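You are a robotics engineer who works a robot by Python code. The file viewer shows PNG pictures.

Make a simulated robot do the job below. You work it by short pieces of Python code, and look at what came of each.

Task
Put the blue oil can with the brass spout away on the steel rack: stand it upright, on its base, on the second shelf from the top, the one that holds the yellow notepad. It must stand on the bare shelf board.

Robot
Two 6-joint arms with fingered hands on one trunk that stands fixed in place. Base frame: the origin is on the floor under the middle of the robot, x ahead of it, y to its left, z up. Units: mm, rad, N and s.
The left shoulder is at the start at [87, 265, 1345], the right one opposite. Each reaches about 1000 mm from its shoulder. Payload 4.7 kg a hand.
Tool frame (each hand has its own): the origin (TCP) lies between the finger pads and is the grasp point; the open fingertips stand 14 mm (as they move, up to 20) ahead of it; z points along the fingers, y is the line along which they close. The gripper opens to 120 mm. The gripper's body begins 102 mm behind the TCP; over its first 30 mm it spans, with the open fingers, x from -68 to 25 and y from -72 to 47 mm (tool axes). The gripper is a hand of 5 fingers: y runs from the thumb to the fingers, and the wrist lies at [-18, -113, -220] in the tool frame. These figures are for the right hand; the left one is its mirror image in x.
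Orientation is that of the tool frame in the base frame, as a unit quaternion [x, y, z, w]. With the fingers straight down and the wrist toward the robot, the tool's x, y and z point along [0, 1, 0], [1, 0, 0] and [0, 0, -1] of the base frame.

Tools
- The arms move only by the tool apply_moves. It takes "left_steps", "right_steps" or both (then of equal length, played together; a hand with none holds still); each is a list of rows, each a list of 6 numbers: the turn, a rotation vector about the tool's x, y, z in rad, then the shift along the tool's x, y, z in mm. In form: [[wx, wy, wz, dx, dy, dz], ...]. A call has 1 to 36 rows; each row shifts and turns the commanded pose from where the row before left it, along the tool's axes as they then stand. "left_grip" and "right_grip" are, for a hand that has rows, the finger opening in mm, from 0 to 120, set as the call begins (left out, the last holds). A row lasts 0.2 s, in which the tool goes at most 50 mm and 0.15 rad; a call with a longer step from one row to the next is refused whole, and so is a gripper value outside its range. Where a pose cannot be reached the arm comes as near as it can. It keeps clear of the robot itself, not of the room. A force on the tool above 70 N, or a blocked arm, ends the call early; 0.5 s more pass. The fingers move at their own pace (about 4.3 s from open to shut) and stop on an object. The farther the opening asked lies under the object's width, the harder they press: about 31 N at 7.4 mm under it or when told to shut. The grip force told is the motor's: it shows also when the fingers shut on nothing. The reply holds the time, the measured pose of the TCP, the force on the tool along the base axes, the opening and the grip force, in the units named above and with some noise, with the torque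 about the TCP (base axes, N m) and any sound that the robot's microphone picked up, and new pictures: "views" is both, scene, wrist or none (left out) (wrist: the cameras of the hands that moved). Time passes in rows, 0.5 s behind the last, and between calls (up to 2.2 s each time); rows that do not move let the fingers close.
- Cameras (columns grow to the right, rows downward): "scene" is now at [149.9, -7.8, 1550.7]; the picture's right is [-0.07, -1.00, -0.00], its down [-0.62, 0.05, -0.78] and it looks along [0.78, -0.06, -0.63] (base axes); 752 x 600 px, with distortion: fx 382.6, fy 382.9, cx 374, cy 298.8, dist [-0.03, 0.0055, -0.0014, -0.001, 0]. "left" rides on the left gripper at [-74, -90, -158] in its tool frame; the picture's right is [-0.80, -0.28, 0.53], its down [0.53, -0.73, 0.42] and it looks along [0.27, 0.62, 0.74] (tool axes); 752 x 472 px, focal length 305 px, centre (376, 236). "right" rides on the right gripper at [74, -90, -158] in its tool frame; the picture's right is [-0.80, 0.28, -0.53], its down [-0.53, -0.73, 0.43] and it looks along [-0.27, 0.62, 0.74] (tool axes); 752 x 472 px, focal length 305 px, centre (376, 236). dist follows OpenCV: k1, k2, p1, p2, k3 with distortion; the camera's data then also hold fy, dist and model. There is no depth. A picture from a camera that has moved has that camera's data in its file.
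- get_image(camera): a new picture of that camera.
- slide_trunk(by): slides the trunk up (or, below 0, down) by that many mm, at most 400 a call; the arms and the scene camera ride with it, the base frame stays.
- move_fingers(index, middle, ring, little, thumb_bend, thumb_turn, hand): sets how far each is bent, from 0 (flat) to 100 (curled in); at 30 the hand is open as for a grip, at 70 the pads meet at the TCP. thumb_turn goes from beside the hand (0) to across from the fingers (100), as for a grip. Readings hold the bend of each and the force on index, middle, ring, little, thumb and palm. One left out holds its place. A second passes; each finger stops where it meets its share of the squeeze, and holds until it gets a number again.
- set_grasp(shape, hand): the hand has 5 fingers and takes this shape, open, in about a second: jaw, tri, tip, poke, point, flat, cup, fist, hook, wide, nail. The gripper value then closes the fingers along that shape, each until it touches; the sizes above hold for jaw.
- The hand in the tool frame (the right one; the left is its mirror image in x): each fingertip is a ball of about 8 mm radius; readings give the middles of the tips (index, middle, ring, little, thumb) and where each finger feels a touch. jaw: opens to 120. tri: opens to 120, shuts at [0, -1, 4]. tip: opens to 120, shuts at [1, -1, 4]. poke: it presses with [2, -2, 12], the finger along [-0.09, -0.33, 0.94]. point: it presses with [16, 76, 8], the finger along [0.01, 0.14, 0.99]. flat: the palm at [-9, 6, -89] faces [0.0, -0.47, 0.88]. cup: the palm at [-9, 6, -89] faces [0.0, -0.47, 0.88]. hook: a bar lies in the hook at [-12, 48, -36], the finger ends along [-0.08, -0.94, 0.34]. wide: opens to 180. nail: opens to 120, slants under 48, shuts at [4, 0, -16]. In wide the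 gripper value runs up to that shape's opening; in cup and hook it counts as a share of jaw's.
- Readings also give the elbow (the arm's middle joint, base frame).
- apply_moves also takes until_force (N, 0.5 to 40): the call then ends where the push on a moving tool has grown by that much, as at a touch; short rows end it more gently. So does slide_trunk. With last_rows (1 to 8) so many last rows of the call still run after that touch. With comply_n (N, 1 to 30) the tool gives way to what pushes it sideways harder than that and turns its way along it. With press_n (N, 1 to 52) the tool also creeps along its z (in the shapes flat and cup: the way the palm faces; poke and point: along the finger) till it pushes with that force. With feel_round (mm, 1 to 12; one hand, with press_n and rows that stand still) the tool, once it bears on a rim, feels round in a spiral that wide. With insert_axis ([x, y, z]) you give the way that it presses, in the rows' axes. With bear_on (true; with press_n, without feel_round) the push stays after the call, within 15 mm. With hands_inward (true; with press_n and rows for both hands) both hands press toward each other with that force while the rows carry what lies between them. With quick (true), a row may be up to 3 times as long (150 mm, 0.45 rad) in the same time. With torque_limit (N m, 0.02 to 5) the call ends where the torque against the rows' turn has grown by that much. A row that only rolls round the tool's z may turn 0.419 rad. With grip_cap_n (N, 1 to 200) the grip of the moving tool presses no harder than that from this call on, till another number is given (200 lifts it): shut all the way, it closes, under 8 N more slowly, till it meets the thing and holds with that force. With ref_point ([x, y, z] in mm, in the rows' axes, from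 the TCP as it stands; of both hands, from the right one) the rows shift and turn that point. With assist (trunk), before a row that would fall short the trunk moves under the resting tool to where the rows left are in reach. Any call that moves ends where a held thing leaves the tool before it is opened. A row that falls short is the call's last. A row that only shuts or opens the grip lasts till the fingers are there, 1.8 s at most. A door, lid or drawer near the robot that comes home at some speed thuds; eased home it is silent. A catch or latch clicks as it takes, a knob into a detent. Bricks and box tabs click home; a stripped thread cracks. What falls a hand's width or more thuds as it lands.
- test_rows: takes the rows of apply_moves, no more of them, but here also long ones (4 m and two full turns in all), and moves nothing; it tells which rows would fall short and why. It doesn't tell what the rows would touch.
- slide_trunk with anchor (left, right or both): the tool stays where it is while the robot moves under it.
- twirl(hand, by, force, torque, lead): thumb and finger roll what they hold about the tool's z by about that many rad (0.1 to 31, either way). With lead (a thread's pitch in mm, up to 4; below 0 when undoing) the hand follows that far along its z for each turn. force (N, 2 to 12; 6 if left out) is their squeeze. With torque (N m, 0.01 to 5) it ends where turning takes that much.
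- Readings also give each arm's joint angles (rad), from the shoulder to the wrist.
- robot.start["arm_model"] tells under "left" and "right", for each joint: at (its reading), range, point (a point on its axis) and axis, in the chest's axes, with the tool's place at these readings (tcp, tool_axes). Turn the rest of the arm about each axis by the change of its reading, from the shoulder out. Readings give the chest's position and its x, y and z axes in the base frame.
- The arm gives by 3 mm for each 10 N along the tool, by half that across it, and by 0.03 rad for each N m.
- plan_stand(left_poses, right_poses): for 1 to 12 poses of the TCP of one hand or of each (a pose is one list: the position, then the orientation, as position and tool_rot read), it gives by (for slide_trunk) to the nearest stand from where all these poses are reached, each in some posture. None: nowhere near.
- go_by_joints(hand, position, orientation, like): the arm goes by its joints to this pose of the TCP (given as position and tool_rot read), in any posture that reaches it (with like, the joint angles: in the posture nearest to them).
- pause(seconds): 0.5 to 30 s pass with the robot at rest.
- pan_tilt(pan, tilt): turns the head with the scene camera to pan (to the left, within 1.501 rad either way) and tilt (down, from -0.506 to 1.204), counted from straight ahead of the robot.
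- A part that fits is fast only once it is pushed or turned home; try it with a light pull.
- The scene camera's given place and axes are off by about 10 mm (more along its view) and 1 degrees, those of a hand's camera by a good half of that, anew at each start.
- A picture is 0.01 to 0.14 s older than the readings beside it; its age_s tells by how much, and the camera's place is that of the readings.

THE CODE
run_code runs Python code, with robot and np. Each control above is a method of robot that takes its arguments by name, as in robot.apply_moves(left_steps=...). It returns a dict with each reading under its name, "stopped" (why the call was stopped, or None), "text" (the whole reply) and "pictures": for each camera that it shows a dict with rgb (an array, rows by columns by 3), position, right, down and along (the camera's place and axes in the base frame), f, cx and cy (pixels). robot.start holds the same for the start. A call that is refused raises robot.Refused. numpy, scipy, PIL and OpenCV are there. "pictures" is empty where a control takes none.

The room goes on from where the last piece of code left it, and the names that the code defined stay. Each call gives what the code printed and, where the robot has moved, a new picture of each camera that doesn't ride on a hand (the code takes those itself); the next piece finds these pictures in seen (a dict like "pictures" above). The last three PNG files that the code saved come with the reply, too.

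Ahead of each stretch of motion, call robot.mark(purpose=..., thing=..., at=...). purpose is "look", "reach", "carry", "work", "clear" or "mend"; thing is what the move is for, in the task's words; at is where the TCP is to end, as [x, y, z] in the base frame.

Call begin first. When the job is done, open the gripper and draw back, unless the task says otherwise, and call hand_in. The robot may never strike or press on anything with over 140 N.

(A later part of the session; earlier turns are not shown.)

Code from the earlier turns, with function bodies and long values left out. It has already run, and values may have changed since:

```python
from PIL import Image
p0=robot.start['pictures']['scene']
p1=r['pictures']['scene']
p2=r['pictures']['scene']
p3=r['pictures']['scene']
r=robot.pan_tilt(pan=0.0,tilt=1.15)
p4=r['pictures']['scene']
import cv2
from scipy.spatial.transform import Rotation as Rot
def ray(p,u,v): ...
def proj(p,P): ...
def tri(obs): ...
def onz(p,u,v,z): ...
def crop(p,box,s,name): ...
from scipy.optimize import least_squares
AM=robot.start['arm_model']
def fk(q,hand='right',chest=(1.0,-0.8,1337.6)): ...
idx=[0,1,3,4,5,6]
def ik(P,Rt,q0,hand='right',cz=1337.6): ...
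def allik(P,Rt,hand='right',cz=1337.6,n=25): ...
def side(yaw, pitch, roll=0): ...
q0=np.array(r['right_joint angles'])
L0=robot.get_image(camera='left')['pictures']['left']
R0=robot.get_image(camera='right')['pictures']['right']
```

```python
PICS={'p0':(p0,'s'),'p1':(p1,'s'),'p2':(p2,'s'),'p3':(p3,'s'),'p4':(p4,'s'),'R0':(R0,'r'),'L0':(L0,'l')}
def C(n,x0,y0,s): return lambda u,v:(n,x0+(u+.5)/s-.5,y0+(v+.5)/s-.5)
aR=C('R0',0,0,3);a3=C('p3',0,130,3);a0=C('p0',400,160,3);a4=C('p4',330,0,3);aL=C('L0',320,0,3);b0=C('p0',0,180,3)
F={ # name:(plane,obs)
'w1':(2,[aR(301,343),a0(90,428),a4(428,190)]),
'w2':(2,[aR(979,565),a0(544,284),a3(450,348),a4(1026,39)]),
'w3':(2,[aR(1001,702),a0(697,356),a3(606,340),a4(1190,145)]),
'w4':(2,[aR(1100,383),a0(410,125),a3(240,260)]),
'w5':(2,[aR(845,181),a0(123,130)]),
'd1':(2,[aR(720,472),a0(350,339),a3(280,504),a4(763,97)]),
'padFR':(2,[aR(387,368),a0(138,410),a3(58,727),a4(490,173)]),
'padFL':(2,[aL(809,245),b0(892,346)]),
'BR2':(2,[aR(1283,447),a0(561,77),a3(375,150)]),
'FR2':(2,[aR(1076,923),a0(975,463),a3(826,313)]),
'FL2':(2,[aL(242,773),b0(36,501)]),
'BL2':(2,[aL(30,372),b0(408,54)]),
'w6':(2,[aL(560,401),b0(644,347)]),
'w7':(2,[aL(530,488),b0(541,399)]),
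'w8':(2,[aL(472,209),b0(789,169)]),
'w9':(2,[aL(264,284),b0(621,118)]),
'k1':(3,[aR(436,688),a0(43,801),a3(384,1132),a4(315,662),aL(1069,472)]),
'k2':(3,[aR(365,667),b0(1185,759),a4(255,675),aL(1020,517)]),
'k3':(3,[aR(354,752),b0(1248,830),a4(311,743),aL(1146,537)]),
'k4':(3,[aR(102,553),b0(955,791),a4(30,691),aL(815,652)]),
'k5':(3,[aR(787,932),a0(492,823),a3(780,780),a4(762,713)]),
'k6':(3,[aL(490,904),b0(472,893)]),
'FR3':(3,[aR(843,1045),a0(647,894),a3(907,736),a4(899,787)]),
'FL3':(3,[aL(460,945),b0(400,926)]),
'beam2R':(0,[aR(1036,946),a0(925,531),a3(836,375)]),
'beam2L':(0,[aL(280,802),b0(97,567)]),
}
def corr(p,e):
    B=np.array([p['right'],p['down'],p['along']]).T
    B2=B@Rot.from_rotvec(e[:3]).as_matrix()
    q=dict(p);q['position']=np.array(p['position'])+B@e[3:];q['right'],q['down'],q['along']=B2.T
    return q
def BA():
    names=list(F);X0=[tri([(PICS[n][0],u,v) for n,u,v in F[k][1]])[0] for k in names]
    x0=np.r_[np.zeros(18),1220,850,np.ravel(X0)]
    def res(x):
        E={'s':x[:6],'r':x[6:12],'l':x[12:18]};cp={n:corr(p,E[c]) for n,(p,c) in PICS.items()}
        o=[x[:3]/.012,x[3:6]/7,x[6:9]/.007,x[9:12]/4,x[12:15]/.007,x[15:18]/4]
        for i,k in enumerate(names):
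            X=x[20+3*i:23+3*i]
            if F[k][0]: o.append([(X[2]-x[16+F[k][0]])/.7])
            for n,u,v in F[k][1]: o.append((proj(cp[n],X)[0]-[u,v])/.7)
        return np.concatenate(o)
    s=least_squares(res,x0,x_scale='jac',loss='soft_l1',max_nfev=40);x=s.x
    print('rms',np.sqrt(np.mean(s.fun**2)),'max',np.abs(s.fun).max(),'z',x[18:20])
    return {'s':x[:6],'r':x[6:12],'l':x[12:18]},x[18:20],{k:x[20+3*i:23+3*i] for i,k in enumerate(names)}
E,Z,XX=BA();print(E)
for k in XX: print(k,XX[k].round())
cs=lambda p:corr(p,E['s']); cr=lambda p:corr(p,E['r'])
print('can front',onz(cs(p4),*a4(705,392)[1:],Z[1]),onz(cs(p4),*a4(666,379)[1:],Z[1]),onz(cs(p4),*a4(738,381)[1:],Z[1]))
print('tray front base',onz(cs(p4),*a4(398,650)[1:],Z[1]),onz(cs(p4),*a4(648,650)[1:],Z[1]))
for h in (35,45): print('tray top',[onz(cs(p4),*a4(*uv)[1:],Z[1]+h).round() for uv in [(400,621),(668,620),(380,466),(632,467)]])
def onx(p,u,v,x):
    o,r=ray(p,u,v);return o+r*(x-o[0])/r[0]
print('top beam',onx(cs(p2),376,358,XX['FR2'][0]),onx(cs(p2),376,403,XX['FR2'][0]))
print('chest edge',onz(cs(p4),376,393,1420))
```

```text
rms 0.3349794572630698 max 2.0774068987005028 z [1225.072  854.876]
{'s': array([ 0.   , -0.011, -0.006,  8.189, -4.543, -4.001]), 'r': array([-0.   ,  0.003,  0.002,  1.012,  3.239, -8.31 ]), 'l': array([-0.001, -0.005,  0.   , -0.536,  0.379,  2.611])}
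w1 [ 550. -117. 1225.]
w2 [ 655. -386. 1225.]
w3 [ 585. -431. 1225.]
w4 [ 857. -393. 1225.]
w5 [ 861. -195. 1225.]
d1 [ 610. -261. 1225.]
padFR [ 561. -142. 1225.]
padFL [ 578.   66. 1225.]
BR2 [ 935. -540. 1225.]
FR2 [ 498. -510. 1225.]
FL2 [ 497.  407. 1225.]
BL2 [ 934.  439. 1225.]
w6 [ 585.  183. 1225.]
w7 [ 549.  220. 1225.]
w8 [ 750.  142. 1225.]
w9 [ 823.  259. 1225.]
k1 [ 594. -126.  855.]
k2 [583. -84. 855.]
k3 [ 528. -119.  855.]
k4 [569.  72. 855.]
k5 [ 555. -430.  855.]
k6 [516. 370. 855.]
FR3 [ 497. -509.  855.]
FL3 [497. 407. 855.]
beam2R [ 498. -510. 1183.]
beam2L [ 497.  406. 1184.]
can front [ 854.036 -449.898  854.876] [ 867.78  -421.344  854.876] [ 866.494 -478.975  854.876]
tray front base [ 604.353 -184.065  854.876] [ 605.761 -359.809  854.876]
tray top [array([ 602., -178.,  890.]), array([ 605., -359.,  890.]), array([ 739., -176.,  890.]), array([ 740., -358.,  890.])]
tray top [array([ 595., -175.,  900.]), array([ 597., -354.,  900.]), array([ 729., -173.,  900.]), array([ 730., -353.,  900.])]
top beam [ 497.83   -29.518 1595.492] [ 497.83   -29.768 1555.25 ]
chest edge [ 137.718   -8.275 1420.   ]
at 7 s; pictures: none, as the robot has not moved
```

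```python
def boxd(P,lo,hi):
    d=np.maximum(np.array(lo)-P,P-np.array(hi));return np.linalg.norm(np.maximum(d,0),axis=-1)+np.minimum(d.max(-1),0)
BOX={'sh1':([497,-545,1553],[940,442,1597]),'sh2':([497,-545,1183],[940,442,1225]),'sh3':([497,-545,813],[940,442,855]),
'postFR':([494,-548,0],[532,-510,1600]),'postBR':([902,-548,0],[940,-510,1600]),'tray':([598,-362,855],[738,-172,900]),'red':([598,-110,855],[738,90,900]),'wall':([960,-2000,0],[1100,2000,2500])}
HP=np.array([[7,68,4,12],[-13,68,5,12],[-33,69,0,12],[-51,67,-22,12],[0,-69,2,12],[15,72,-40,15],[-55,68,-50,15],[15,45,-85,18],[-52,40,-90,18],[0,-62,-50,20],[0,-50,-105,30],[-42,-10,-120,28],[0,0,-120,28],[-20,-60,-155,48],[74,-90,-158,30],[-18,-113,-220,50]],float)
def body(q,cz=1337.6):
    t,R,pts=fk(q,'right',(1,-.8,cz))
    S=[np.r_[t+R@h[:3],h[3]] for h in HP]
    for a in np.linspace(0,1,7): S.append(np.r_[pts[3]*(1-a)+pts[5]*a,60-15*a])
    for a in np.linspace(0,1,7): S.append(np.r_[pts[1]*(1-a)+pts[3]*a,65])
    return np.array(S),t,R,pts
def clear(q,cz=1337.6):
    S,t,R,pts=body(q,cz)
    d={k:(boxd(S[:,:3],*b)-S[:,3]) for k,b in BOX.items()};k=min(d,key=lambda k:d[k].min())
    return round(d[k].min()),k,int(d[k].argmin())
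q0=np.array(r['right_joint angles'])
for P,yaw,pit in [([450,-400,1000],-10,10),([430,-400,1040],-10,20),([420,-400,1100],-10,30)]:
  for q in allik(np.array(P),side(yaw,pit)):
    print(P,q)
    for a in np.linspace(0,1,9):
        qq=q0+(q-q0)*a;t,R,pts=fk(qq);print('   ',t.round(),'el',pts[3].round(),'wr',pts[5].round(),R[:,2].round(2),clear(qq))
```

```text
[450, -400, 1000] [-0.398 -0.2    0.     2.316  2.056  0.753 -0.831]
    [ 405. -433. 1439.] el [ 101. -664. 1500.] wr [ 292. -451. 1659.] [ 0.  0. -1.] (15, 'postFR', 6)
    [ 459. -350. 1367.] el [ 174. -679. 1410.] wr [ 367. -466. 1567.] [-0.02  0.25 -0.97] (45, 'sh1', 13)
    [ 484. -273. 1323.] el [ 214. -671. 1299.] wr [ 414. -467. 1460.] [-0.04  0.56 -0.83] (40, 'postFR', 15)
    [ 498. -221. 1306.] el [ 218. -638. 1181.] wr [ 432. -456. 1349.] [ 0.01  0.83 -0.56] (33, 'postFR', 15)
    [ 516. -208. 1301.] el [ 188. -581. 1071.] wr [ 422. -431. 1245.] [ 0.16  0.97 -0.19] (7, 'sh2', 13)
    [ 538. -239. 1281.] el [ 132. -502.  985.] wr [ 391. -395. 1155.] [0.43 0.89 0.15] (-25, 'sh2', 11)
    [ 548. -300. 1224.] el [  63. -403.  932.] wr [ 347. -350. 1087.] [0.74 0.6  0.3 ] (-30, 'sh2', 6)
    [ 523. -365. 1125.] el [  -4. -292.  916.] wr [ 298. -300. 1043.] [0.97 0.19 0.18] (21, 'sh2', 5)
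    [ 450. -400. 1000.] el [ -55. -177.  937.] wr [ 253. -250. 1021.] [ 0.97 -0.17 -0.17] (54, 'postFR', 0)
[450, -400, 1000] [-0.398 -0.2    0.     2.316 -1.086 -0.752  2.31 ]
    [ 405. -433. 1439.] el [ 101. -664. 1500.] wr [ 292. -451. 1659.] [ 0.  0. -1.] (15, 'postFR', 6)
    [ 511. -430. 1368.] el [ 174. -679. 1410.] wr [ 367. -466. 1567.] [ 0.14  0.14 -0.98] (-7, 'postFR', 8)
    [ 588. -416. 1291.] el [ 214. -671. 1299.] wr [ 414. -467. 1460.] [ 0.29  0.3  -0.91] (-5, 'postFR', 11)
    [ 634. -400. 1217.] el [ 218. -638. 1180.] wr [ 432. -456. 1349.] [ 0.46  0.43 -0.78] (-27, 'sh2', 4)
    [ 648. -390. 1150.] el [ 188. -581. 1071.] wr [ 422. -431. 1245.] [ 0.63  0.48 -0.61] (-52, 'sh2', 13)
    [ 631. -389. 1094.] el [ 132. -501.  985.] wr [ 391. -395. 1155.] [ 0.79  0.43 -0.43] (-13, 'sh2', 14)
    [ 588. -394. 1049.] el [  63. -403.  932.] wr [ 347. -350. 1087.] [ 0.92  0.28 -0.29] (18, 'postFR', 6)
    [ 524. -400. 1017.] el [  -4. -292.  916.] wr [ 298. -300. 1043.] [ 0.98  0.06 -0.2 ] (21, 'postFR', 5)
    [ 450. -400. 1000.] el [ -55. -177.  937.] wr [ 253. -250. 1021.] [ 0.97 -0.17 -0.17] (54, 'postFR', 0)
at 7 s; pictures: none, as the robot has not moved
```

```python
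qB=np.array([0.4,0.1,0,1.2,-1.2,-0.9,2.8])
AM['right']['range'][6][1]=3.6
for cz in [1337,1280,1220]:
  for yaw in [0,-10,-20]:
    for pit in [5,15,25]:
        q,e=ik(np.array([890,-455,930.]),side(yaw,pit),qB,cz=cz);t,R,pts=fk(q,'right',(1,-.8,cz))
        print(cz,yaw,pit,q.round(2),round(e,1),'el',pts[3].round(),'wr',pts[5].round(),clear(q,cz))
AM['right']['range'][6][1]=3.00197
print()
for cz in [1337,1463]:
  for yaw in [0,-20]:
    for pit in [5,15,25]:
        q,e=ik(np.array([630,-330,1300.]),side(yaw,pit),qB,cz=cz);t,R,pts=fk(q,'right',(1,-.8,cz))
        print(cz,yaw,pit,q.round(2),round(e,1),'el',pts[3].round(),'wr',pts[5].round(),clear(q,cz))
```

```text
1337 0 5 [ 0.61  0.23  0.    0.8  -1.43 -0.65  3.28] 0.0 el [ 353. -334. 1017.] wr [ 669. -342.  931.] (-19, 'tray', 15)
1337 0 15 [ 0.6   0.24  0.    0.94 -1.04 -0.7   2.8 ] 0.0 el [ 348. -341. 1015.] wr [ 673. -342.  970.] (-6, 'postBR', 0)
1337 0 25 [ 0.62  0.26  0.    1.01 -0.77 -0.82  2.45] 0.0 el [ 356. -346. 1022.] wr [ 683. -342. 1007.] (-7, 'postBR', 0)
1337 -10 5 [ 0.7   0.18  0.    0.64 -1.47 -0.85  3.34] 0.0 el [ 383. -306. 1039.] wr [ 692. -305.  931.] (-22, 'tray', 13)
1337 -10 15 [ 0.68  0.19  0.    0.81 -1.16 -0.88  2.93] 0.0 el [ 374. -314. 1032.] wr [ 696. -306.  970.] (4, 'tray', 13)
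1337 -10 25 [ 0.69  0.21  0.    0.89 -0.92 -0.97  2.62] 0.0 el [ 380. -319. 1038.] wr [ 706. -307. 1007.] (5, 'postBR', 0)
1337 -20 5 [ 0.93  0.15  0.    0.19 -1.55 -1.04  3.6 ] 1.8 el [ 444. -270. 1110.] wr [ 719. -273.  933.] (-17, 'tray', 15)
1337 -20 15 [ 0.81  0.16  0.    0.57 -1.25 -1.05  3.11] 0.0 el [ 413. -287. 1069.] wr [ 724. -274.  970.] (10, 'tray', 13)
1337 -20 25 [ 0.81  0.17  0.    0.69 -1.02 -1.11  2.81] 0.0 el [ 413. -294. 1070.] wr [ 734. -278. 1007.] (17, 'postBR', 0)
1280 0 5 [ 0.58  0.25  0.    1.03 -1.17 -0.69  2.96] 0.0 el [ 342. -345.  954.] wr [ 669. -342.  931.] (-19, 'tray', 15)
1280 0 15 [ 0.59  0.27  0.    1.12 -0.86 -0.79  2.57] 0.0 el [ 345. -351.  958.] wr [ 673. -342.  970.] (-6, 'postBR', 0)
1280 0 25 [ 0.62  0.28  0.    1.17 -0.65 -0.94  2.3 ] 0.0 el [ 358. -356.  969.] wr [ 683. -342. 1007.] (-7, 'postBR', 0)
1280 -10 5 [ 0.65  0.2   0.    0.91 -1.28 -0.88  3.06] 0.0 el [ 367. -318.  969.] wr [ 692. -305.  931.] (-22, 'tray', 13)
1280 -10 15 [ 0.66  0.21  0.    1.02 -1.02 -0.96  2.72] 0.0 el [ 368. -323.  971.] wr [ 696. -306.  970.] (4, 'tray', 13)
1280 -10 25 [ 0.69  0.23  0.    1.07 -0.82 -1.07  2.46] 0.0 el [ 380. -328.  983.] wr [ 706. -307. 1007.] (5, 'postBR', 0)
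1280 -20 5 [ 0.77  0.16  0.    0.71 -1.35 -1.07  3.18] 0.0 el [ 401. -291. 1000.] wr [ 721. -273.  931.] (-19, 'tray', 15)
1280 -20 15 [ 0.76  0.17  0.    0.85 -1.13 -1.12  2.87] 0.0 el [ 399. -298.  998.] wr [ 724. -274.  970.] (10, 'tray', 13)
1280 -20 25 [ 0.78  0.19  0.    0.9  -0.94 -1.21  2.62] 0.0 el [ 408. -303. 1008.] wr [ 734. -278. 1007.] (17, 'postBR', 0)
1220 0 5 [ 0.58  0.27  0.    1.2  -0.97 -0.76  2.72] 0.0 el [ 343. -356.  898.] wr [ 669. -342.  931.] (-22, 'tray', 21)
1220 0 15 [ 0.61  0.29  0.    1.27 -0.72 -0.9   2.41] 0.0 el [ 352. -362.  906.] wr [ 673. -342.  970.] (-6, 'postBR', 0)
1220 0 25 [ 0.65  0.31  0.    1.29 -0.56 -1.06  2.19] 0.0 el [ 368. -366.  921.] wr [ 683. -342. 1007.] (-7, 'postBR', 0)
1220 -10 5 [ 0.65  0.22  0.    1.1  -1.12 -0.94  2.83] 0.0 el [ 366. -327.  910.] wr [ 692. -305.  931.] (-22, 'tray', 13)
1220 -10 15 [ 0.67  0.24  0.    1.17 -0.9  -1.04  2.55] 0.0 el [ 373. -332.  918.] wr [ 696. -306.  970.] (3, 'tray', 20)
1220 -10 25 [ 0.72  0.26  0.    1.2  -0.74 -1.18  2.33] 0.0 el [ 388. -337.  933.] wr [ 706. -307. 1007.] (5, 'postBR', 0)
1220 -20 5 [ 0.74  0.18  0.    0.94 -1.24 -1.11  2.95] 0.0 el [ 395. -300.  933.] wr [ 721. -273.  931.] (-19, 'tray', 15)
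1220 -20 15 [ 0.76  0.19  0.    1.02 -1.04 -1.19  2.69] 0.0 el [ 400. -306.  940.] wr [ 724. -274.  970.] (10, 'tray', 13)
1220 -20 25 [ 0.8   0.21  0.    1.05 -0.87 -1.3   2.48] 0.0 el [ 412. -311.  955.] wr [ 734. -278. 1007.] (17, 'postBR', 0)

1337 0 5 [ 0.55 -0.    0.    2.44 -0.8  -1.54  1.68] 0.0 el [ 321. -243.  987.] wr [ 409. -217. 1301.] (10, 'sh2', 6)
1337 0 15 [ 0.66  0.06  0.    2.44 -0.78 -1.81  1.54] 0.0 el [ 363. -259. 1019.] wr [ 413. -217. 1340.] (19, 'sh2', 3)
1337 0 25 [ 0.76  0.1   0.    2.41 -0.79 -2.01  1.41] 5.1 el [ 396. -267. 1050.] wr [ 424. -213. 1372.] (24, 'sh2', 3)
1337 -20 5 [ 0.61 -0.22  0.    2.23 -1.32 -1.43  1.8 ] 0.0 el [ 320. -149. 1006.] wr [ 461. -148. 1301.] (10, 'sh2', 6)
1337 -20 15 [ 0.71 -0.16  0.    2.23 -1.28 -1.66  1.62] 0.0 el [ 358. -163. 1030.] wr [ 464. -149. 1340.] (19, 'sh2', 20)
1337 -20 25 [ 0.82 -0.09  0.    2.21 -1.26 -1.9   1.47] 0.0 el [ 395. -184. 1060.] wr [ 474. -153. 1377.] (10, 'sh2', 19)
1463 0 5 [ 0.22 -0.13  0.    2.31 -0.85 -1.12  1.88] 0.0 el [ 192. -208. 1057.] wr [ 409. -217. 1301.] (10, 'sh2', 6)
1463 0 15 [ 0.32 -0.09  0.    2.35 -0.8  -1.38  1.7 ] 0.0 el [ 230. -218. 1068.] wr [ 413. -217. 1340.] (19, 'sh2', 3)
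1463 0 25 [ 0.43 -0.05  0.    2.36 -0.78 -1.64  1.56] 0.0 el [ 274. -233. 1086.] wr [ 423. -217. 1377.] (26, 'sh2', 3)
1463 -20 5 [ 0.32 -0.3   0.    2.12 -1.39 -1.18  2.12] 0.0 el [ 217. -131. 1084.] wr [ 461. -148. 1301.] (10, 'sh2', 6)
1463 -20 15 [ 0.4  -0.28  0.    2.15 -1.3  -1.38  1.9 ] 0.0 el [ 248. -138. 1094.] wr [ 464. -149. 1340.] (19, 'sh2', 3)
1463 -20 25 [ 0.5  -0.22  0.    2.16 -1.24 -1.61  1.72] 0.0 el [ 287. -155. 1108.] wr [ 474. -153. 1377.] (26, 'sh2', 3)
at 7 s; pictures: none, as the robot has not moved
```

```python
from scipy.optimize import minimize
print('wall corner',onz(cs(p3),323,361,0))
Pp=np.array([470,-385,1010.]);Rp=side(5,20)
qe,e=ik(Pp,Rp,[-.4,-.1,0,2.3,-1,-.8,2.3]);print(qe,e,fk(qe)[2][[3,5]].round())
def bez(c,s):
    from math import comb
    n=len(c)-1;return sum(comb(n,i)*(1-s)**(n-i)*s**i*c[i] for i in range(n+1))
rg=np.array(AM['right']['range'])
def ctrl(x):
    c=[q0]
    for k in range(2):
        q=q0+(qe-q0)*(k+1)/3;q=q.copy();q[idx]+=x[6*k:6*k+6];c.append(q)
    return c+[qe]
SS=np.linspace(0,1,19)
def cost(x):
    c=ctrl(x);o=[x*8];prev=None
    for s in SS:
        q=bez(c,s);S,t,R,pts=body(q)
        d=np.min([boxd(S[:,:3],*b)-S[:,3] for b in BOX.values()],0)
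        o.append(np.maximum(0,min(50,15+350*s)-d)*2)
        dt=boxd(S[:23,:3],[-130,-170,600],[165,170,1700])-S[:23,3];o.append(np.maximum(0,25-dt))
        o.append(300*np.maximum(0,q[idx]-(rg[idx,1]-.1)));o.append(300*np.maximum(0,(rg[idx,0]+.1)-q[idx]))
        if prev is not None: o.append((t-prev[0])*.5);o.append(Rot.from_matrix(prev[1].T@R).as_rotvec()*120)
        prev=(t,R)
    return np.concatenate(o)
s=least_squares(cost,np.zeros(12),max_nfev=40);c1=ctrl(s.x)
for a in SS:
    q=bez(c1,a);t,R,pts=fk(q);print(q.round(2),t.round(),'el',pts[3].round(),'wr',pts[5].round(),R[:,2].round(2),clear(q))
```

```text
wall corner [  950.567 -1146.386     0.   ]
[-0.342  0.003  0.     2.452 -0.578 -0.961  1.878] 4.67046447914319e-13 [[ -45. -264.  924.]
 [ 248. -291. 1069.]]
[ 0.86  1.89  0.    2.17  1.89 -1.58  0.8 ] [ 405. -433. 1439.] el [ 101. -664. 1500.] wr [ 292. -451. 1659.] [ 0.  0. -1.] (15, 'postFR', 6)
[ 0.69  1.99  0.    2.24  1.96 -1.49  0.89] [ 383. -422. 1393.] el [  75. -653. 1525.] wr [ 301. -438. 1627.] [-0.14  0.03 -0.99] (34, 'postFR', 6)
[ 0.55  2.05  0.    2.29  2.   -1.4   0.98] [ 368. -412. 1350.] el [  68. -643. 1544.] wr [ 313. -431. 1592.] [-0.26  0.09 -0.96] (50, 'postFR', 6)
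[ 0.41  2.08  0.    2.34  2.01 -1.32  1.06] [ 358. -404. 1309.] el [  73. -638. 1552.] wr [ 325. -430. 1554.] [-0.34  0.15 -0.93] (62, 'postFR', 6)
[ 0.28  2.07  0.    2.37  1.98 -1.25  1.14] [ 353. -398. 1270.] el [  83. -640. 1549.] wr [ 335. -433. 1515.] [-0.39  0.22 -0.9 ] (64, 'sh2', 5)
[ 0.16  2.03  0.    2.4   1.93 -1.18  1.22] [ 352. -393. 1231.] el [  93. -648. 1533.] wr [ 341. -441. 1474.] [-0.41  0.29 -0.87] (49, 'sh2', 5)
[ 0.06  1.97  0.    2.41  1.84 -1.12  1.3 ] [ 353. -389. 1192.] el [ 100. -660. 1505.] wr [ 342. -452. 1432.] [-0.4   0.37 -0.84] (49, 'sh2', 5)
[-0.04  1.88  0.    2.42  1.73 -1.06  1.37] [ 357. -385. 1154.] el [ 100. -674. 1466.] wr [ 339. -464. 1389.] [-0.37  0.45 -0.81] (48, 'sh2', 7)
[-0.12  1.77  0.    2.43  1.6  -1.01  1.44] [ 364. -380. 1118.] el [  93. -687. 1418.] wr [ 332. -475. 1346.] [-0.31  0.53 -0.79] (48, 'sh2', 7)
[-0.2   1.63  0.    2.43  1.44 -0.97  1.51] [ 373. -375. 1085.] el [  77. -695. 1361.] wr [ 321. -484. 1302.] [-0.22  0.61 -0.76] (61, 'sh2', 7)
[-0.26  1.49  0.    2.42  1.26 -0.93  1.57] [ 385. -370. 1054.] el [  54. -693. 1299.] wr [ 306. -488. 1258.] [-0.1   0.68 -0.73] (75, 'postFR', 7)
[-0.31  1.32  0.    2.42  1.07 -0.9   1.63] [ 398. -366. 1028.] el [  25. -681. 1235.] wr [ 289. -487. 1215.] [ 0.03  0.72 -0.69] (71, 'postFR', 7)
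[-0.35  1.15  0.    2.42  0.86 -0.89  1.68] [ 414. -363. 1006.] el [  -4. -654. 1169.] wr [ 272. -478. 1174.] [ 0.18  0.74 -0.64] (68, 'postFR', 7)
[-0.38  0.96  0.    2.41  0.64 -0.87  1.73] [ 429. -362.  990.] el [ -32. -614. 1107.] wr [ 256. -462. 1137.] [ 0.35  0.73 -0.59] (64, 'postFR', 6)
[-0.39  0.77  0.    2.41  0.41 -0.87  1.77] [ 445. -363.  980.] el [ -55. -560. 1050.] wr [ 244. -437. 1106.] [ 0.51  0.67 -0.54] (60, 'postFR', 6)
[-0.4   0.58  0.    2.41  0.17 -0.88  1.81] [ 458. -365.  977.] el [ -68. -495. 1001.] wr [ 236. -406. 1081.] [ 0.66  0.58 -0.48] (54, 'postFR', 5)
[-0.39  0.38  0.    2.42 -0.07 -0.9   1.84] [ 468. -370.  981.] el [ -71. -421.  963.] wr [ 235. -369. 1066.] [ 0.79  0.44 -0.42] (48, 'postFR', 5)
[-0.37  0.19  0.    2.43 -0.32 -0.92  1.86] [ 473. -377.  992.] el [ -63. -343.  937.] wr [ 239. -330. 1062.] [ 0.88  0.27 -0.38] (47, 'postFR', 5)
[-0.34  0.    0.    2.45 -0.58 -0.96  1.88] [ 470. -385. 1010.] el [ -45. -264.  924.] wr [ 248. -291. 1069.] [ 0.94  0.08 -0.34] (47, 'postFR', 0)
at 7 s; pictures: none, as the robot has not moved
```

```python
def jac(q):
    t,R,_=fk(q);J=[]
    for i in idx:
        d=q.copy();d[i]+=1e-5;t2,R2,_=fk(d);J.append(np.r_[(t2-t)/300,Rot.from_matrix(R2@R.T).as_rotvec()]/1e-5)
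    return np.array(J).T
for v in [1.6,1.7,1.8,1.85,1.89,1.95,2.0,2.1,2.2]:
    q=q0.copy();q[1]=v;print(v,round(np.linalg.det(jac(q)),3))
print([round(np.linalg.det(jac(bez(c1,a))),2) for a in SS])
def rows_from(poses,P0,R0_):
    rows=[];P,R=np.array(P0,float),R0_
    for P2,R2 in poses:
        rows.append([float(x) for x in np.r_[Rot.from_matrix(R.T@R2).as_rotvec(),R.T@(P2-P)]]);P,R=P2,R2
    return rows
Pc=np.array(r['right_position']);Rc=Rot.from_quat(r['right_tool_rot']).as_matrix()
poses=[fk(bez(c1,a))[:2] for a in np.linspace(0,1,21)[1:]]
rows=rows_from(poses,Pc,Rc)
print(np.linalg.norm(np.array(rows)[:,:3],axis=1).max(),np.linalg.norm(np.array(rows)[:,3:],axis=1).max())
print(robot.test_rows(right_steps=rows)['text'])
```

```text
1.6 -0.407
1.7 -0.282
1.8 -0.155
1.85 -0.091
1.89 -0.04
1.95 0.037
2.0 0.1
2.1 0.226
2.2 0.349
[np.float64(-0.04), np.float64(0.08), np.float64(0.13), np.float64(0.15), np.float64(0.13), np.float64(0.09), np.float64(0.04), np.float64(-0.03), np.float64(-0.11), np.float64(-0.19), np.float64(-0.28), np.float64(-0.37), np.float64(-0.46), np.float64(-0.54), np.float64(-0.61), np.float64(-0.65), np.float64(-0.68), np.float64(-0.67), np.float64(-0.64)]
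0.1862573431742804 46.0375498544612
every row is in reach
right fingertips at the last pose, as now bent (base frame): [[484.0, -451.0, 1017.0], [478.0, -452.0, 997.0], [466.0, -454.0, 980.0], [439.0, -454.0, 971.0], [468.0, -315.0, 1010.0]]
at 7 s; pictures: scene
```

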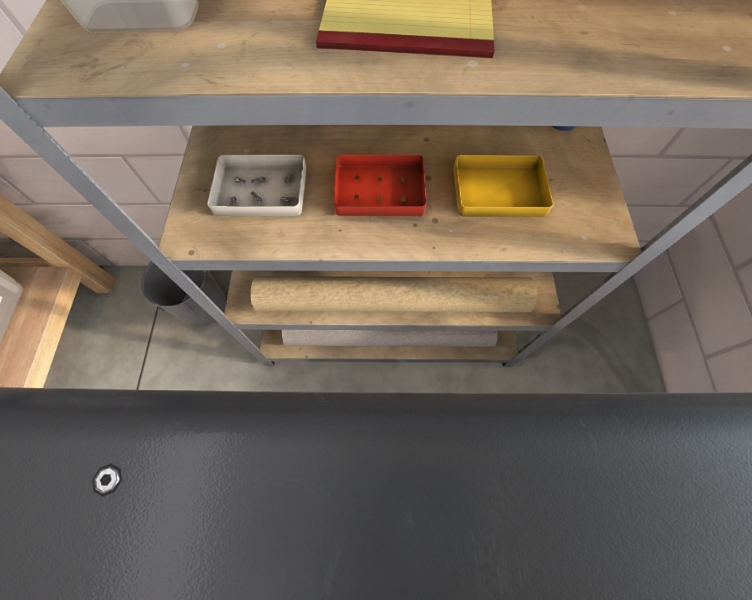

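```python
Pp=np.array([480,-380,1000.]);Rp=side(6,22)
qe,e=ik(Pp,Rp,qe)
def cost2(x):
    c=ctrl(x);o=[cost(x)]
    for s in SS[1:]:
        q=bez(c,s);o.append([1500*max(0,q[1]-(q0[1]-0.8*s)),max(0,1000-fk(q)[0][2])])
    return np.concatenate(o)
s=least_squares(cost2,s.x,max_nfev=40);c1=ctrl(s.x)
for a in SS:
    q=bez(c1,a);t,R,pts=fk(q);print(q.round(2),t.round(),'el',pts[3].round(),'wr',pts[5].round(),R[:,2].round(2),clear(q),round(np.linalg.det(jac(q)),2))
def ease(n,k=0.2):
    u=(np.arange(n)+.5)/n;v=np.minimum(1,np.minimum(u,1-u)/k*.8+.2);return np.cumsum(v)/v.sum()
poses=[fk(bez(c1,a))[:2] for a in ease(34)]
rows=rows_from(poses,*fk(q0)[:2])
print(np.linalg.norm(np.array(rows)[:,:3],axis=1).round(2),np.linalg.norm(np.array(rows)[:,3:],axis=1).round())
print(robot.test_rows(right_steps=rows)['text'])
```

```text
[ 0.86  1.89  0.    2.17  1.89 -1.58  0.8 ] [ 405. -433. 1439.] el [ 101. -664. 1500.] wr [ 292. -451. 1659.] [ 0.  0. -1.] (15, 'postFR', 6) -0.04
[ 0.77  1.84  0.    2.23  1.95 -1.61  0.94] [ 388. -416. 1385.] el [ 116. -669. 1483.] wr [ 312. -445. 1619.] [-0.17  0.07 -0.98] (32, 'postFR', 6) -0.09
[ 0.68  1.8   0.    2.28  1.98 -1.62  1.06] [ 372. -404. 1339.] el [ 128. -674. 1465.] wr [ 328. -442. 1581.] [-0.3   0.14 -0.94] (49, 'postFR', 6) -0.13
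[ 0.59  1.76  0.    2.32  1.99 -1.62  1.16] [ 359. -393. 1300.] el [ 135. -678. 1445.] wr [ 340. -441. 1543.] [-0.39  0.22 -0.89] (65, 'postFR', 6) -0.16
[ 0.5   1.71  0.    2.35  1.98 -1.6   1.26] [ 350. -383. 1264.] el [ 140. -682. 1423.] wr [ 348. -443. 1506.] [-0.45  0.29 -0.85] (60, 'sh2', 5) -0.19
[ 0.4   1.67  0.    2.38  1.94 -1.56  1.35] [ 346. -375. 1231.] el [ 141. -686. 1400.] wr [ 353. -445. 1469.] [-0.47  0.37 -0.8 ] (54, 'sh2', 5) -0.22
[ 0.32  1.62  0.    2.4   1.88 -1.52  1.43] [ 347. -366. 1199.] el [ 140. -689. 1374.] wr [ 355. -449. 1433.] [-0.46  0.44 -0.77] (53, 'sh2', 7) -0.26
[ 0.23  1.56  0.    2.41  1.8  -1.46  1.51] [ 352. -358. 1168.] el [ 135. -691. 1346.] wr [ 355. -454. 1398.] [-0.43  0.52 -0.74] (49, 'sh2', 7) -0.29
[ 0.14  1.5   0.    2.42  1.7  -1.4   1.57] [ 362. -351. 1138.] el [ 126. -691. 1314.] wr [ 352. -458. 1362.] [-0.37  0.59 -0.72] (45, 'sh2', 7) -0.33
[ 0.06  1.43  0.    2.43  1.57 -1.34  1.62] [ 375. -345. 1109.] el [ 114. -689. 1279.] wr [ 346. -462. 1326.] [-0.28  0.66 -0.7 ] (49, 'sh2', 7) -0.38
[-0.01  1.34  0.    2.43  1.42 -1.27  1.67] [ 392. -340. 1081.] el [  99. -683. 1241.] wr [ 338. -465. 1289.] [-0.18  0.71 -0.68] (58, 'sh2', 12) -0.43
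[-0.08  1.24  0.    2.43  1.25 -1.21  1.71] [ 411. -338. 1056.] el [  79. -672. 1199.] wr [ 327. -465. 1253.] [-0.05  0.75 -0.66] (65, 'sh2', 12) -0.48
[-0.14  1.13  0.    2.43  1.06 -1.15  1.75] [ 431. -337. 1035.] el [  57. -654. 1154.] wr [ 315. -461. 1216.] [ 0.09  0.77 -0.63] (69, 'sh2', 14) -0.54
[-0.2   1.    0.    2.42  0.84 -1.09  1.78] [ 450. -339. 1018.] el [  32. -626. 1106.] wr [ 300. -452. 1180.] [ 0.25  0.77 -0.59] (71, 'postFR', 7) -0.6
[-0.24  0.84  0.    2.42  0.61 -1.04  1.8 ] [ 468. -344. 1005.] el [   8. -585. 1058.] wr [ 286. -437. 1146.] [ 0.41  0.73 -0.55] (63, 'postFR', 6) -0.65
[-0.28  0.67  0.    2.42  0.35 -1.01  1.82] [ 483. -351.  998.] el [ -15. -530. 1010.] wr [ 273. -414. 1115.] [ 0.58  0.65 -0.49] (55, 'postFR', 6) -0.69
[-0.3   0.47  0.    2.42  0.07 -0.98  1.83] [ 491. -361.  995.] el [ -32. -459.  968.] wr [ 262. -381. 1089.] [ 0.74  0.52 -0.44] (49, 'postFR', 6) -0.71
[-0.32  0.25  0.    2.42 -0.24 -0.97  1.84] [ 492. -371.  996.] el [ -40. -370.  936.] wr [ 257. -339. 1071.] [ 0.86  0.33 -0.39] (45, 'postFR', 5) -0.71
[-0.32  0.    0.    2.43 -0.56 -0.98  1.84] [ 480. -380. 1000.] el [ -35. -264.  922.] wr [ 258. -289. 1066.] [ 0.92  0.1  -0.37] (51, 'postFR', 1) -0.68
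[0.03 0.05 0.06 0.07 0.08 0.08 0.09 0.08 0.08 0.07 0.07 0.06 0.06 0.06
 0.06 0.07 0.07 0.07 0.08 0.09 0.09 0.1  0.1  0.11 0.11 0.12 0.13 0.13
 0.12 0.11 0.09 0.08 0.06 0.04] [10. 15. 18. 21. 24. 25. 26. 25. 23. 22. 21. 21. 21. 21. 21. 21. 21. 21.
 20. 20. 19. 18. 17. 15. 14. 12. 10.  8.  6.  5.  5.  5.  4.  3.]
every row is in reach
right fingertips at the last pose, as now bent (base frame): [[494.0, -447.0, 1004.0], [488.0, -448.0, 985.0], [476.0, -450.0, 968.0], [449.0, -451.0, 960.0], [477.0, -311.0, 997.0]]
at 7 s; pictures: scene
```

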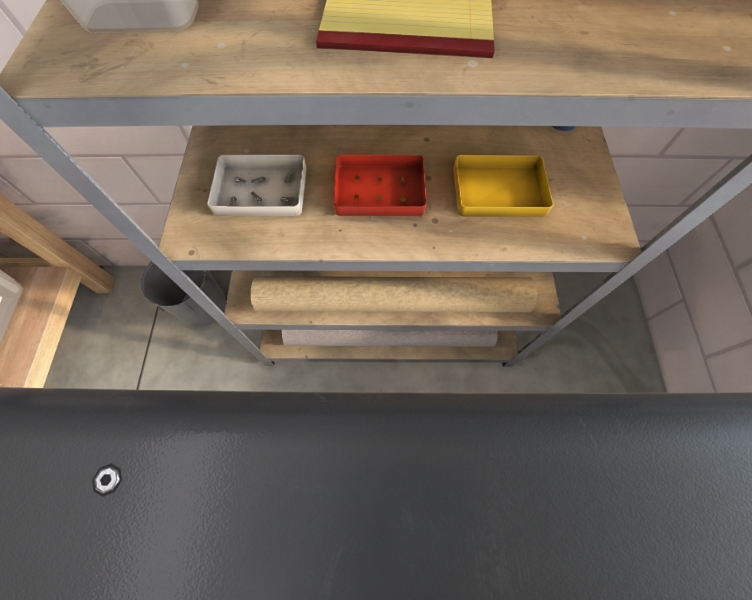

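```python
def show(r):
    for k in ['stopped','clock','right_position','right_tool_rot','right_force','right_torque','right_grip_width','right_grasp_force','right_finger forces','right_joint angles','right_elbow','chest position']: print(k,r.get(k))
    for l in r['text'].split('\n'):
        if not (l.startswith('left_') or l.startswith('right_') or l.startswith('chest') or l.startswith('clock')): print('  ',l)
robot.mark(purpose='reach',thing='blue oil can with the brass spout',at=[480,-380,1000])
r=robot.apply_moves(right_steps=rows,views='wrist');show(r)
R1=r['pictures']['right'];crop(R1,(0,0,752,472),2,'a.png')
```

```text
stopped None
clock 14.6
right_position [482.9, -381.1, 997.7]
right_tool_rot [0.828, 0.044, 0.558, -0.028]
right_force [-0.4, 0.2, 0.6]
right_torque [0.01, 0.01, 0.0]
right_grip_width 119.9
right_grasp_force 0.1
right_finger forces [0.0, 0.1, 0.0, 0.0, 0.1, 0.0]
right_joint angles [-0.321, 0.01, 0.0, 2.424, -0.559, -0.977, 1.85]
right_elbow [-34.3, -267.6, 920.5]
chest position [1.6, 1.7, 1337.6]
   right joints allow a turn about the tool's z of: [0.349, -1.047]
   trunk travel left (down, up): [-814.0, 126.0]
   head pan, tilt: [0.0, 1.152]
at 15 s; pictures: scene, a.png
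```

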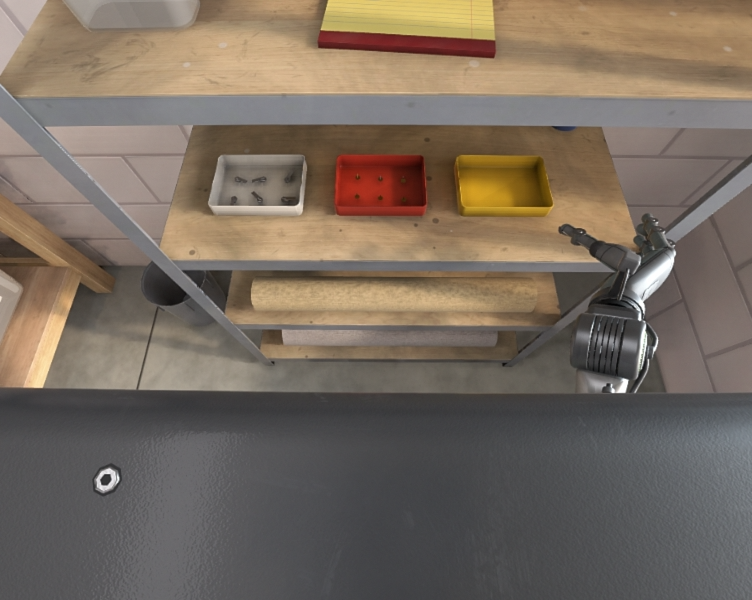

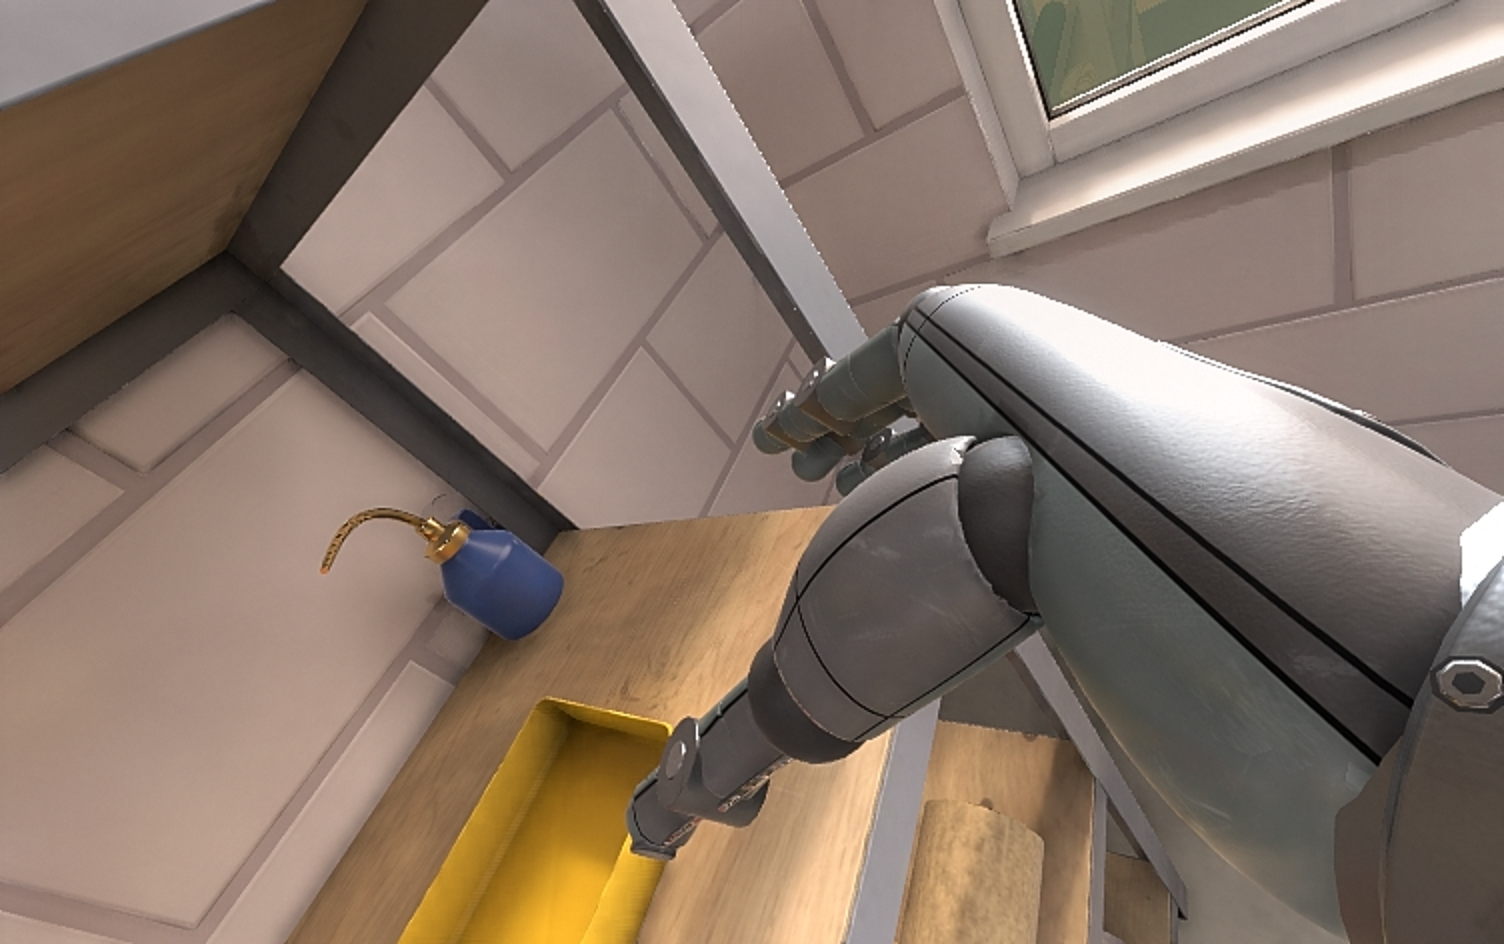

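```python
def virt(p,T,f=1800,W=900,H=900):
    o=np.array(p['position']);a=np.array(T,float)-o;a/=np.linalg.norm(a)
    rt=np.cross(a,[0,0,1.]);rt/=np.linalg.norm(rt);dn=np.cross(a,rt)
    u,v=np.meshgrid(np.arange(W),np.arange(H))
    D=(u[...,None]-W/2)/f*rt+(v[...,None]-H/2)/f*dn+a
    m=proj(p,o+D.reshape(-1,3)*500).reshape(H,W,2).astype(np.float32)
    return dict(rgb=cv2.remap(p['rgb'],m[...,0],m[...,1],cv2.INTER_CUBIC),position=o,right=rt,down=dn,along=a,f=f,cx=W/2,cy=H/2)
def avg(cam,n=4):
    ps=[robot.get_image(camera=cam)['pictures'][cam] for _ in range(n)]
    p=dict(ps[-1]);p['rgb']=np.mean([x['rgb'] for x in ps],0).astype(np.uint8);return p
R1=avg('right')
V1=virt(cr(R1),[886,-450,930]);Image.fromarray((255*(V1['rgb']/255.)**.7).astype(np.uint8)).save('a.png')
print(proj(V1,[[935,-540,855],[886,-450,855],[735,-358,895]]))
```

```text
[[642.203 572.958]
 [450.    656.019]
 [258.356 814.004]]
at 15 s; pictures: a.png
```

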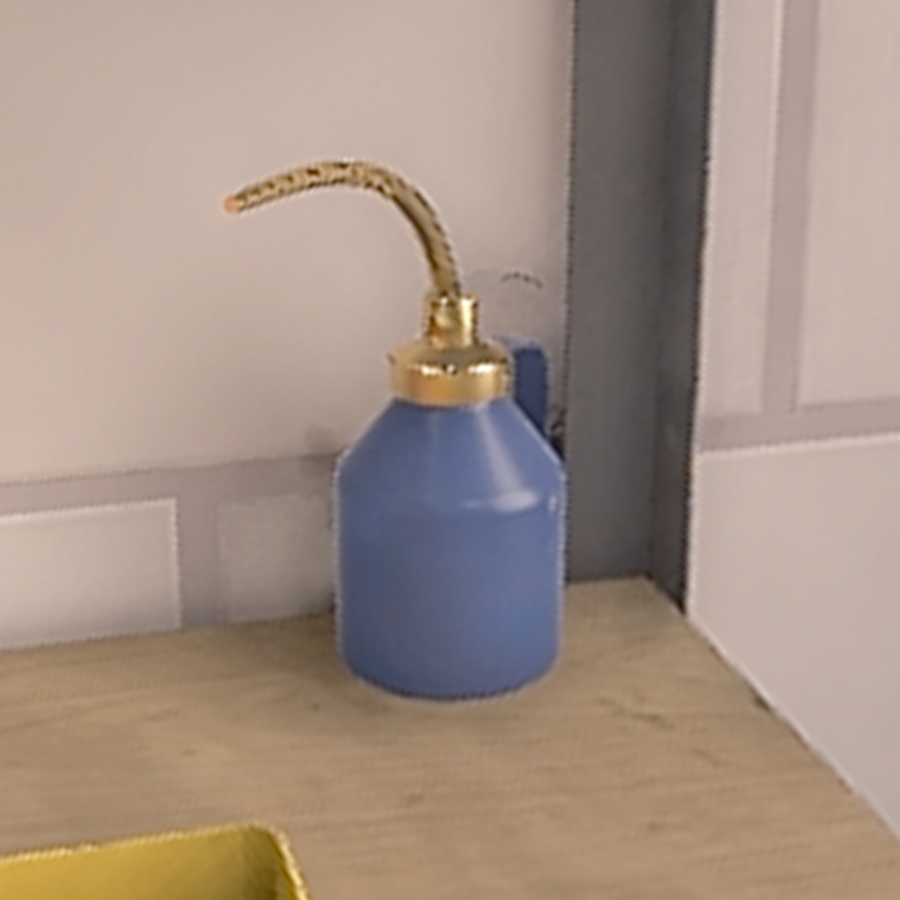

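```python
fr=onz(V1,450,700,855);print('front base',fr)
o=V1['position'];d=fr[:2]-o[:2];d/=np.linalg.norm(d)
for rad in [38]:
    c=fr[:2]+d*(rad-1.5);D=np.linalg.norm(np.r_[c,895]-o);print('centre',c,'diam',228/1800*D)
def onax(p,u,v,c):
    o,r=ray(p,u,v);t=np.dot(c-o[:2],r[:2])/np.dot(r[:2],r[:2]);return o+r*t
for n,uv in dict(sh=(337,470),capb=(392,390),capt=(392,358),neck=(452,297),lever=(520,275),handle=(535,345)).items(): print(n,(onax(V1,*uv,c)-[*c,855]).round())
o_,r_=ray(V1,232,205)
for t in [480,500,520,540,560]: 
    X=o_+r_*t;print('tip?',X.round(),np.linalg.norm(X[:2]-c).round(),np.degrees(np.arctan2(*(X[:2]-c)[::-1])).round())
S1=avg('scene');crop(S1,(530,190,720,400),5,'a.png')
Pg=np.r_[c,907];Rg=side(-15,24)
q,e=ik(Pg,Rg,qB);print(q,e,clear(q),fk(q)[2][[3,5]].round())
Pc=np.array(r['right_position']);Rc=Rot.from_quat(r['right_tool_rot']).as_matrix()
print((proj(cs(S1),[Pc+Rc@np.array(x) for x in [[74,-90,-158],[0,-69,3],[7,68,4],[-18,-113,-220]]])-[530,190])*5)
```

```text
front base [ 854.708 -441.115  855.   ]
centre [ 889.82  -451.085] diam 77.15175790857977
sh [ 8. 37. 67.]
capb [ 5. 18. 95.]
capt [  5.  18. 106.]
neck [ -0.  -1. 126.]
lever [ -7. -21. 133.]
handle [ -9. -26. 110.]
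tip? [ 813. -370. 1031.] 112.0 133.0
tip? [ 832. -373. 1027.] 97.0 126.0
tip? [ 852. -376. 1023.] 84.0 117.0
tip? [ 871. -379. 1019.] 75.0 105.0
tip? [ 890. -382. 1015.] 69.0 90.0
[ 0.759  0.176  0.     0.695 -1.053 -0.997  2.828] 1.58127842096646e-13 (2, 'sh3', 3) [[ 399. -299. 1056.]
 [ 718. -288.  980.]]
[[483.349 314.479]
 [177.741 192.157]
 [583.984 138.957]
 [379.894 770.511]]
at 15 s; pictures: a.png
```

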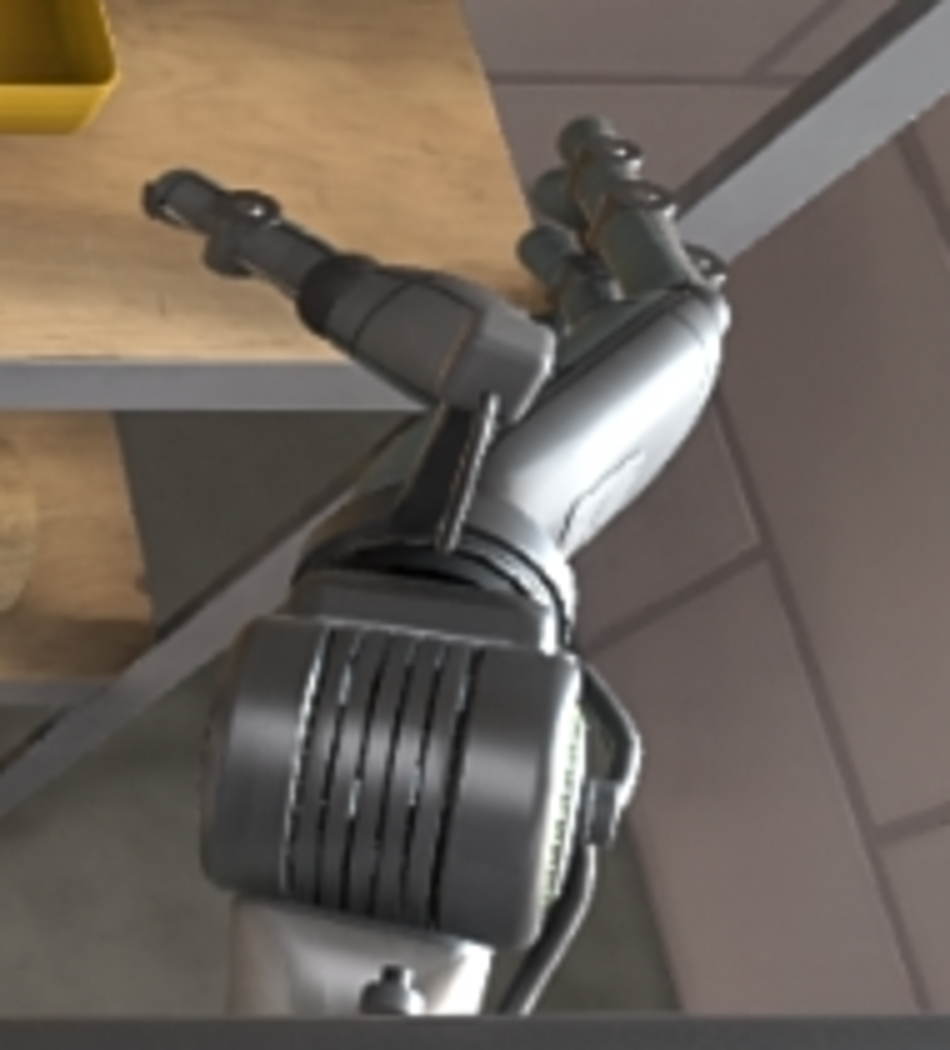

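```python
from scipy.spatial.transform import Slerp
def cur(r): return np.array(r['right_position']),Rot.from_quat(r['right_tool_rot']).as_matrix()
def seg(cs_,Ra,Rb,n,k=.25):
    sl=Slerp([0,1],Rot.from_matrix([Ra,Rb]))
    return [(bez([np.array(x,float) for x in cs_],a),sl(min(a,1)).as_matrix()) for a in ease(n,k)]
def check(poses,q,cz,step=2):
    for i,(P,R) in enumerate(poses):
        q,e=ik(P,R,q,cz=cz)
        if i%step==0 or i==len(poses)-1: print(i,P.round(),q.round(2),round(e,1),clear(q,cz))
Pi=Pg-Rg[:,2]*180
poses=seg([Pc,(Pc+Pi)/2+[0,10,6],Pi],Rc,Rg,11)
check(poses,r['right_joint angles'],1337.6)
rows=rows_from(poses,Pc,Rc);t=robot.test_rows(right_steps=rows)['text'];print(t)
if t.startswith('every row'):
    robot.mark(purpose='reach',thing='blue oil can with the brass spout',at=[float(x) for x in Pi.round()])
    r=robot.apply_moves(right_steps=rows,right_grip=108);show(r)
    R2=avg('right');crop(R2,(0,0,752,472),2,'a.png')
    V2=virt(cr(R2),[880,-440,945],f=1100);Image.fromarray((255*(V2['rgb']/255.)**.7).astype(np.uint8)).save('b.png')
```

```text
0 [ 493. -381.  997.] [-0.28 -0.    0.    2.4  -0.59 -0.99  1.85] 0.0 (45, 'postFR', 5)
2 [ 537. -384.  996.] [-0.16 -0.02  0.    2.3  -0.68 -1.06  1.9 ] 0.0 (39, 'postFR', 5)
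4 [ 593. -388.  993.] [-0.   -0.02  0.    2.15 -0.8  -1.14  1.99] 0.0 (32, 'sh2', 14)
6 [ 649. -395.  989.] [ 0.14  0.    0.    1.98 -0.88 -1.2   2.1 ] 0.0 (34, 'sh2', 14)
8 [ 703. -403.  983.] [ 0.28  0.04  0.    1.77 -0.95 -1.26  2.22] 0.0 (38, 'sh2', 14)
10 [ 731. -409.  980.] [ 0.35  0.05  0.    1.66 -0.97 -1.29  2.29] 0.0 (41, 'sh2', 14)
every row is in reach
right fingertips at the last pose, as now bent (base frame): [[718.0, -475.0, 986.0], [711.0, -473.0, 967.0], [698.0, -471.0, 951.0], [672.0, -462.0, 943.0], [750.0, -342.0, 980.0]]
stopped None
clock 17.3
right_position [728.5, -406.1, 980.9]
right_tool_rot [0.832, -0.11, 0.54, 0.07]
right_force [0.7, -0.8, 0.1]
right_torque [-0.02, 0.0, -0.02]
right_grip_width 106.7
right_grasp_force 0.0
right_finger forces [0.0, 0.0, 0.0, 0.1, 0.1, 0.1]
right_joint angles [0.342, 0.049, 0.0, 1.689, -0.965, -1.293, 2.278]
right_elbow [248.7, -274.1, 944.9]
chest position [3.8, 1.2, 1337.1]
   right joints allow a turn about the tool's z of: [0.873, -1.92]
   trunk travel left (down, up): [-814.0, 126.0]
   head pan, tilt: [0.0, 1.152]
at 17 s; pictures: scene, a.png, b.png
```

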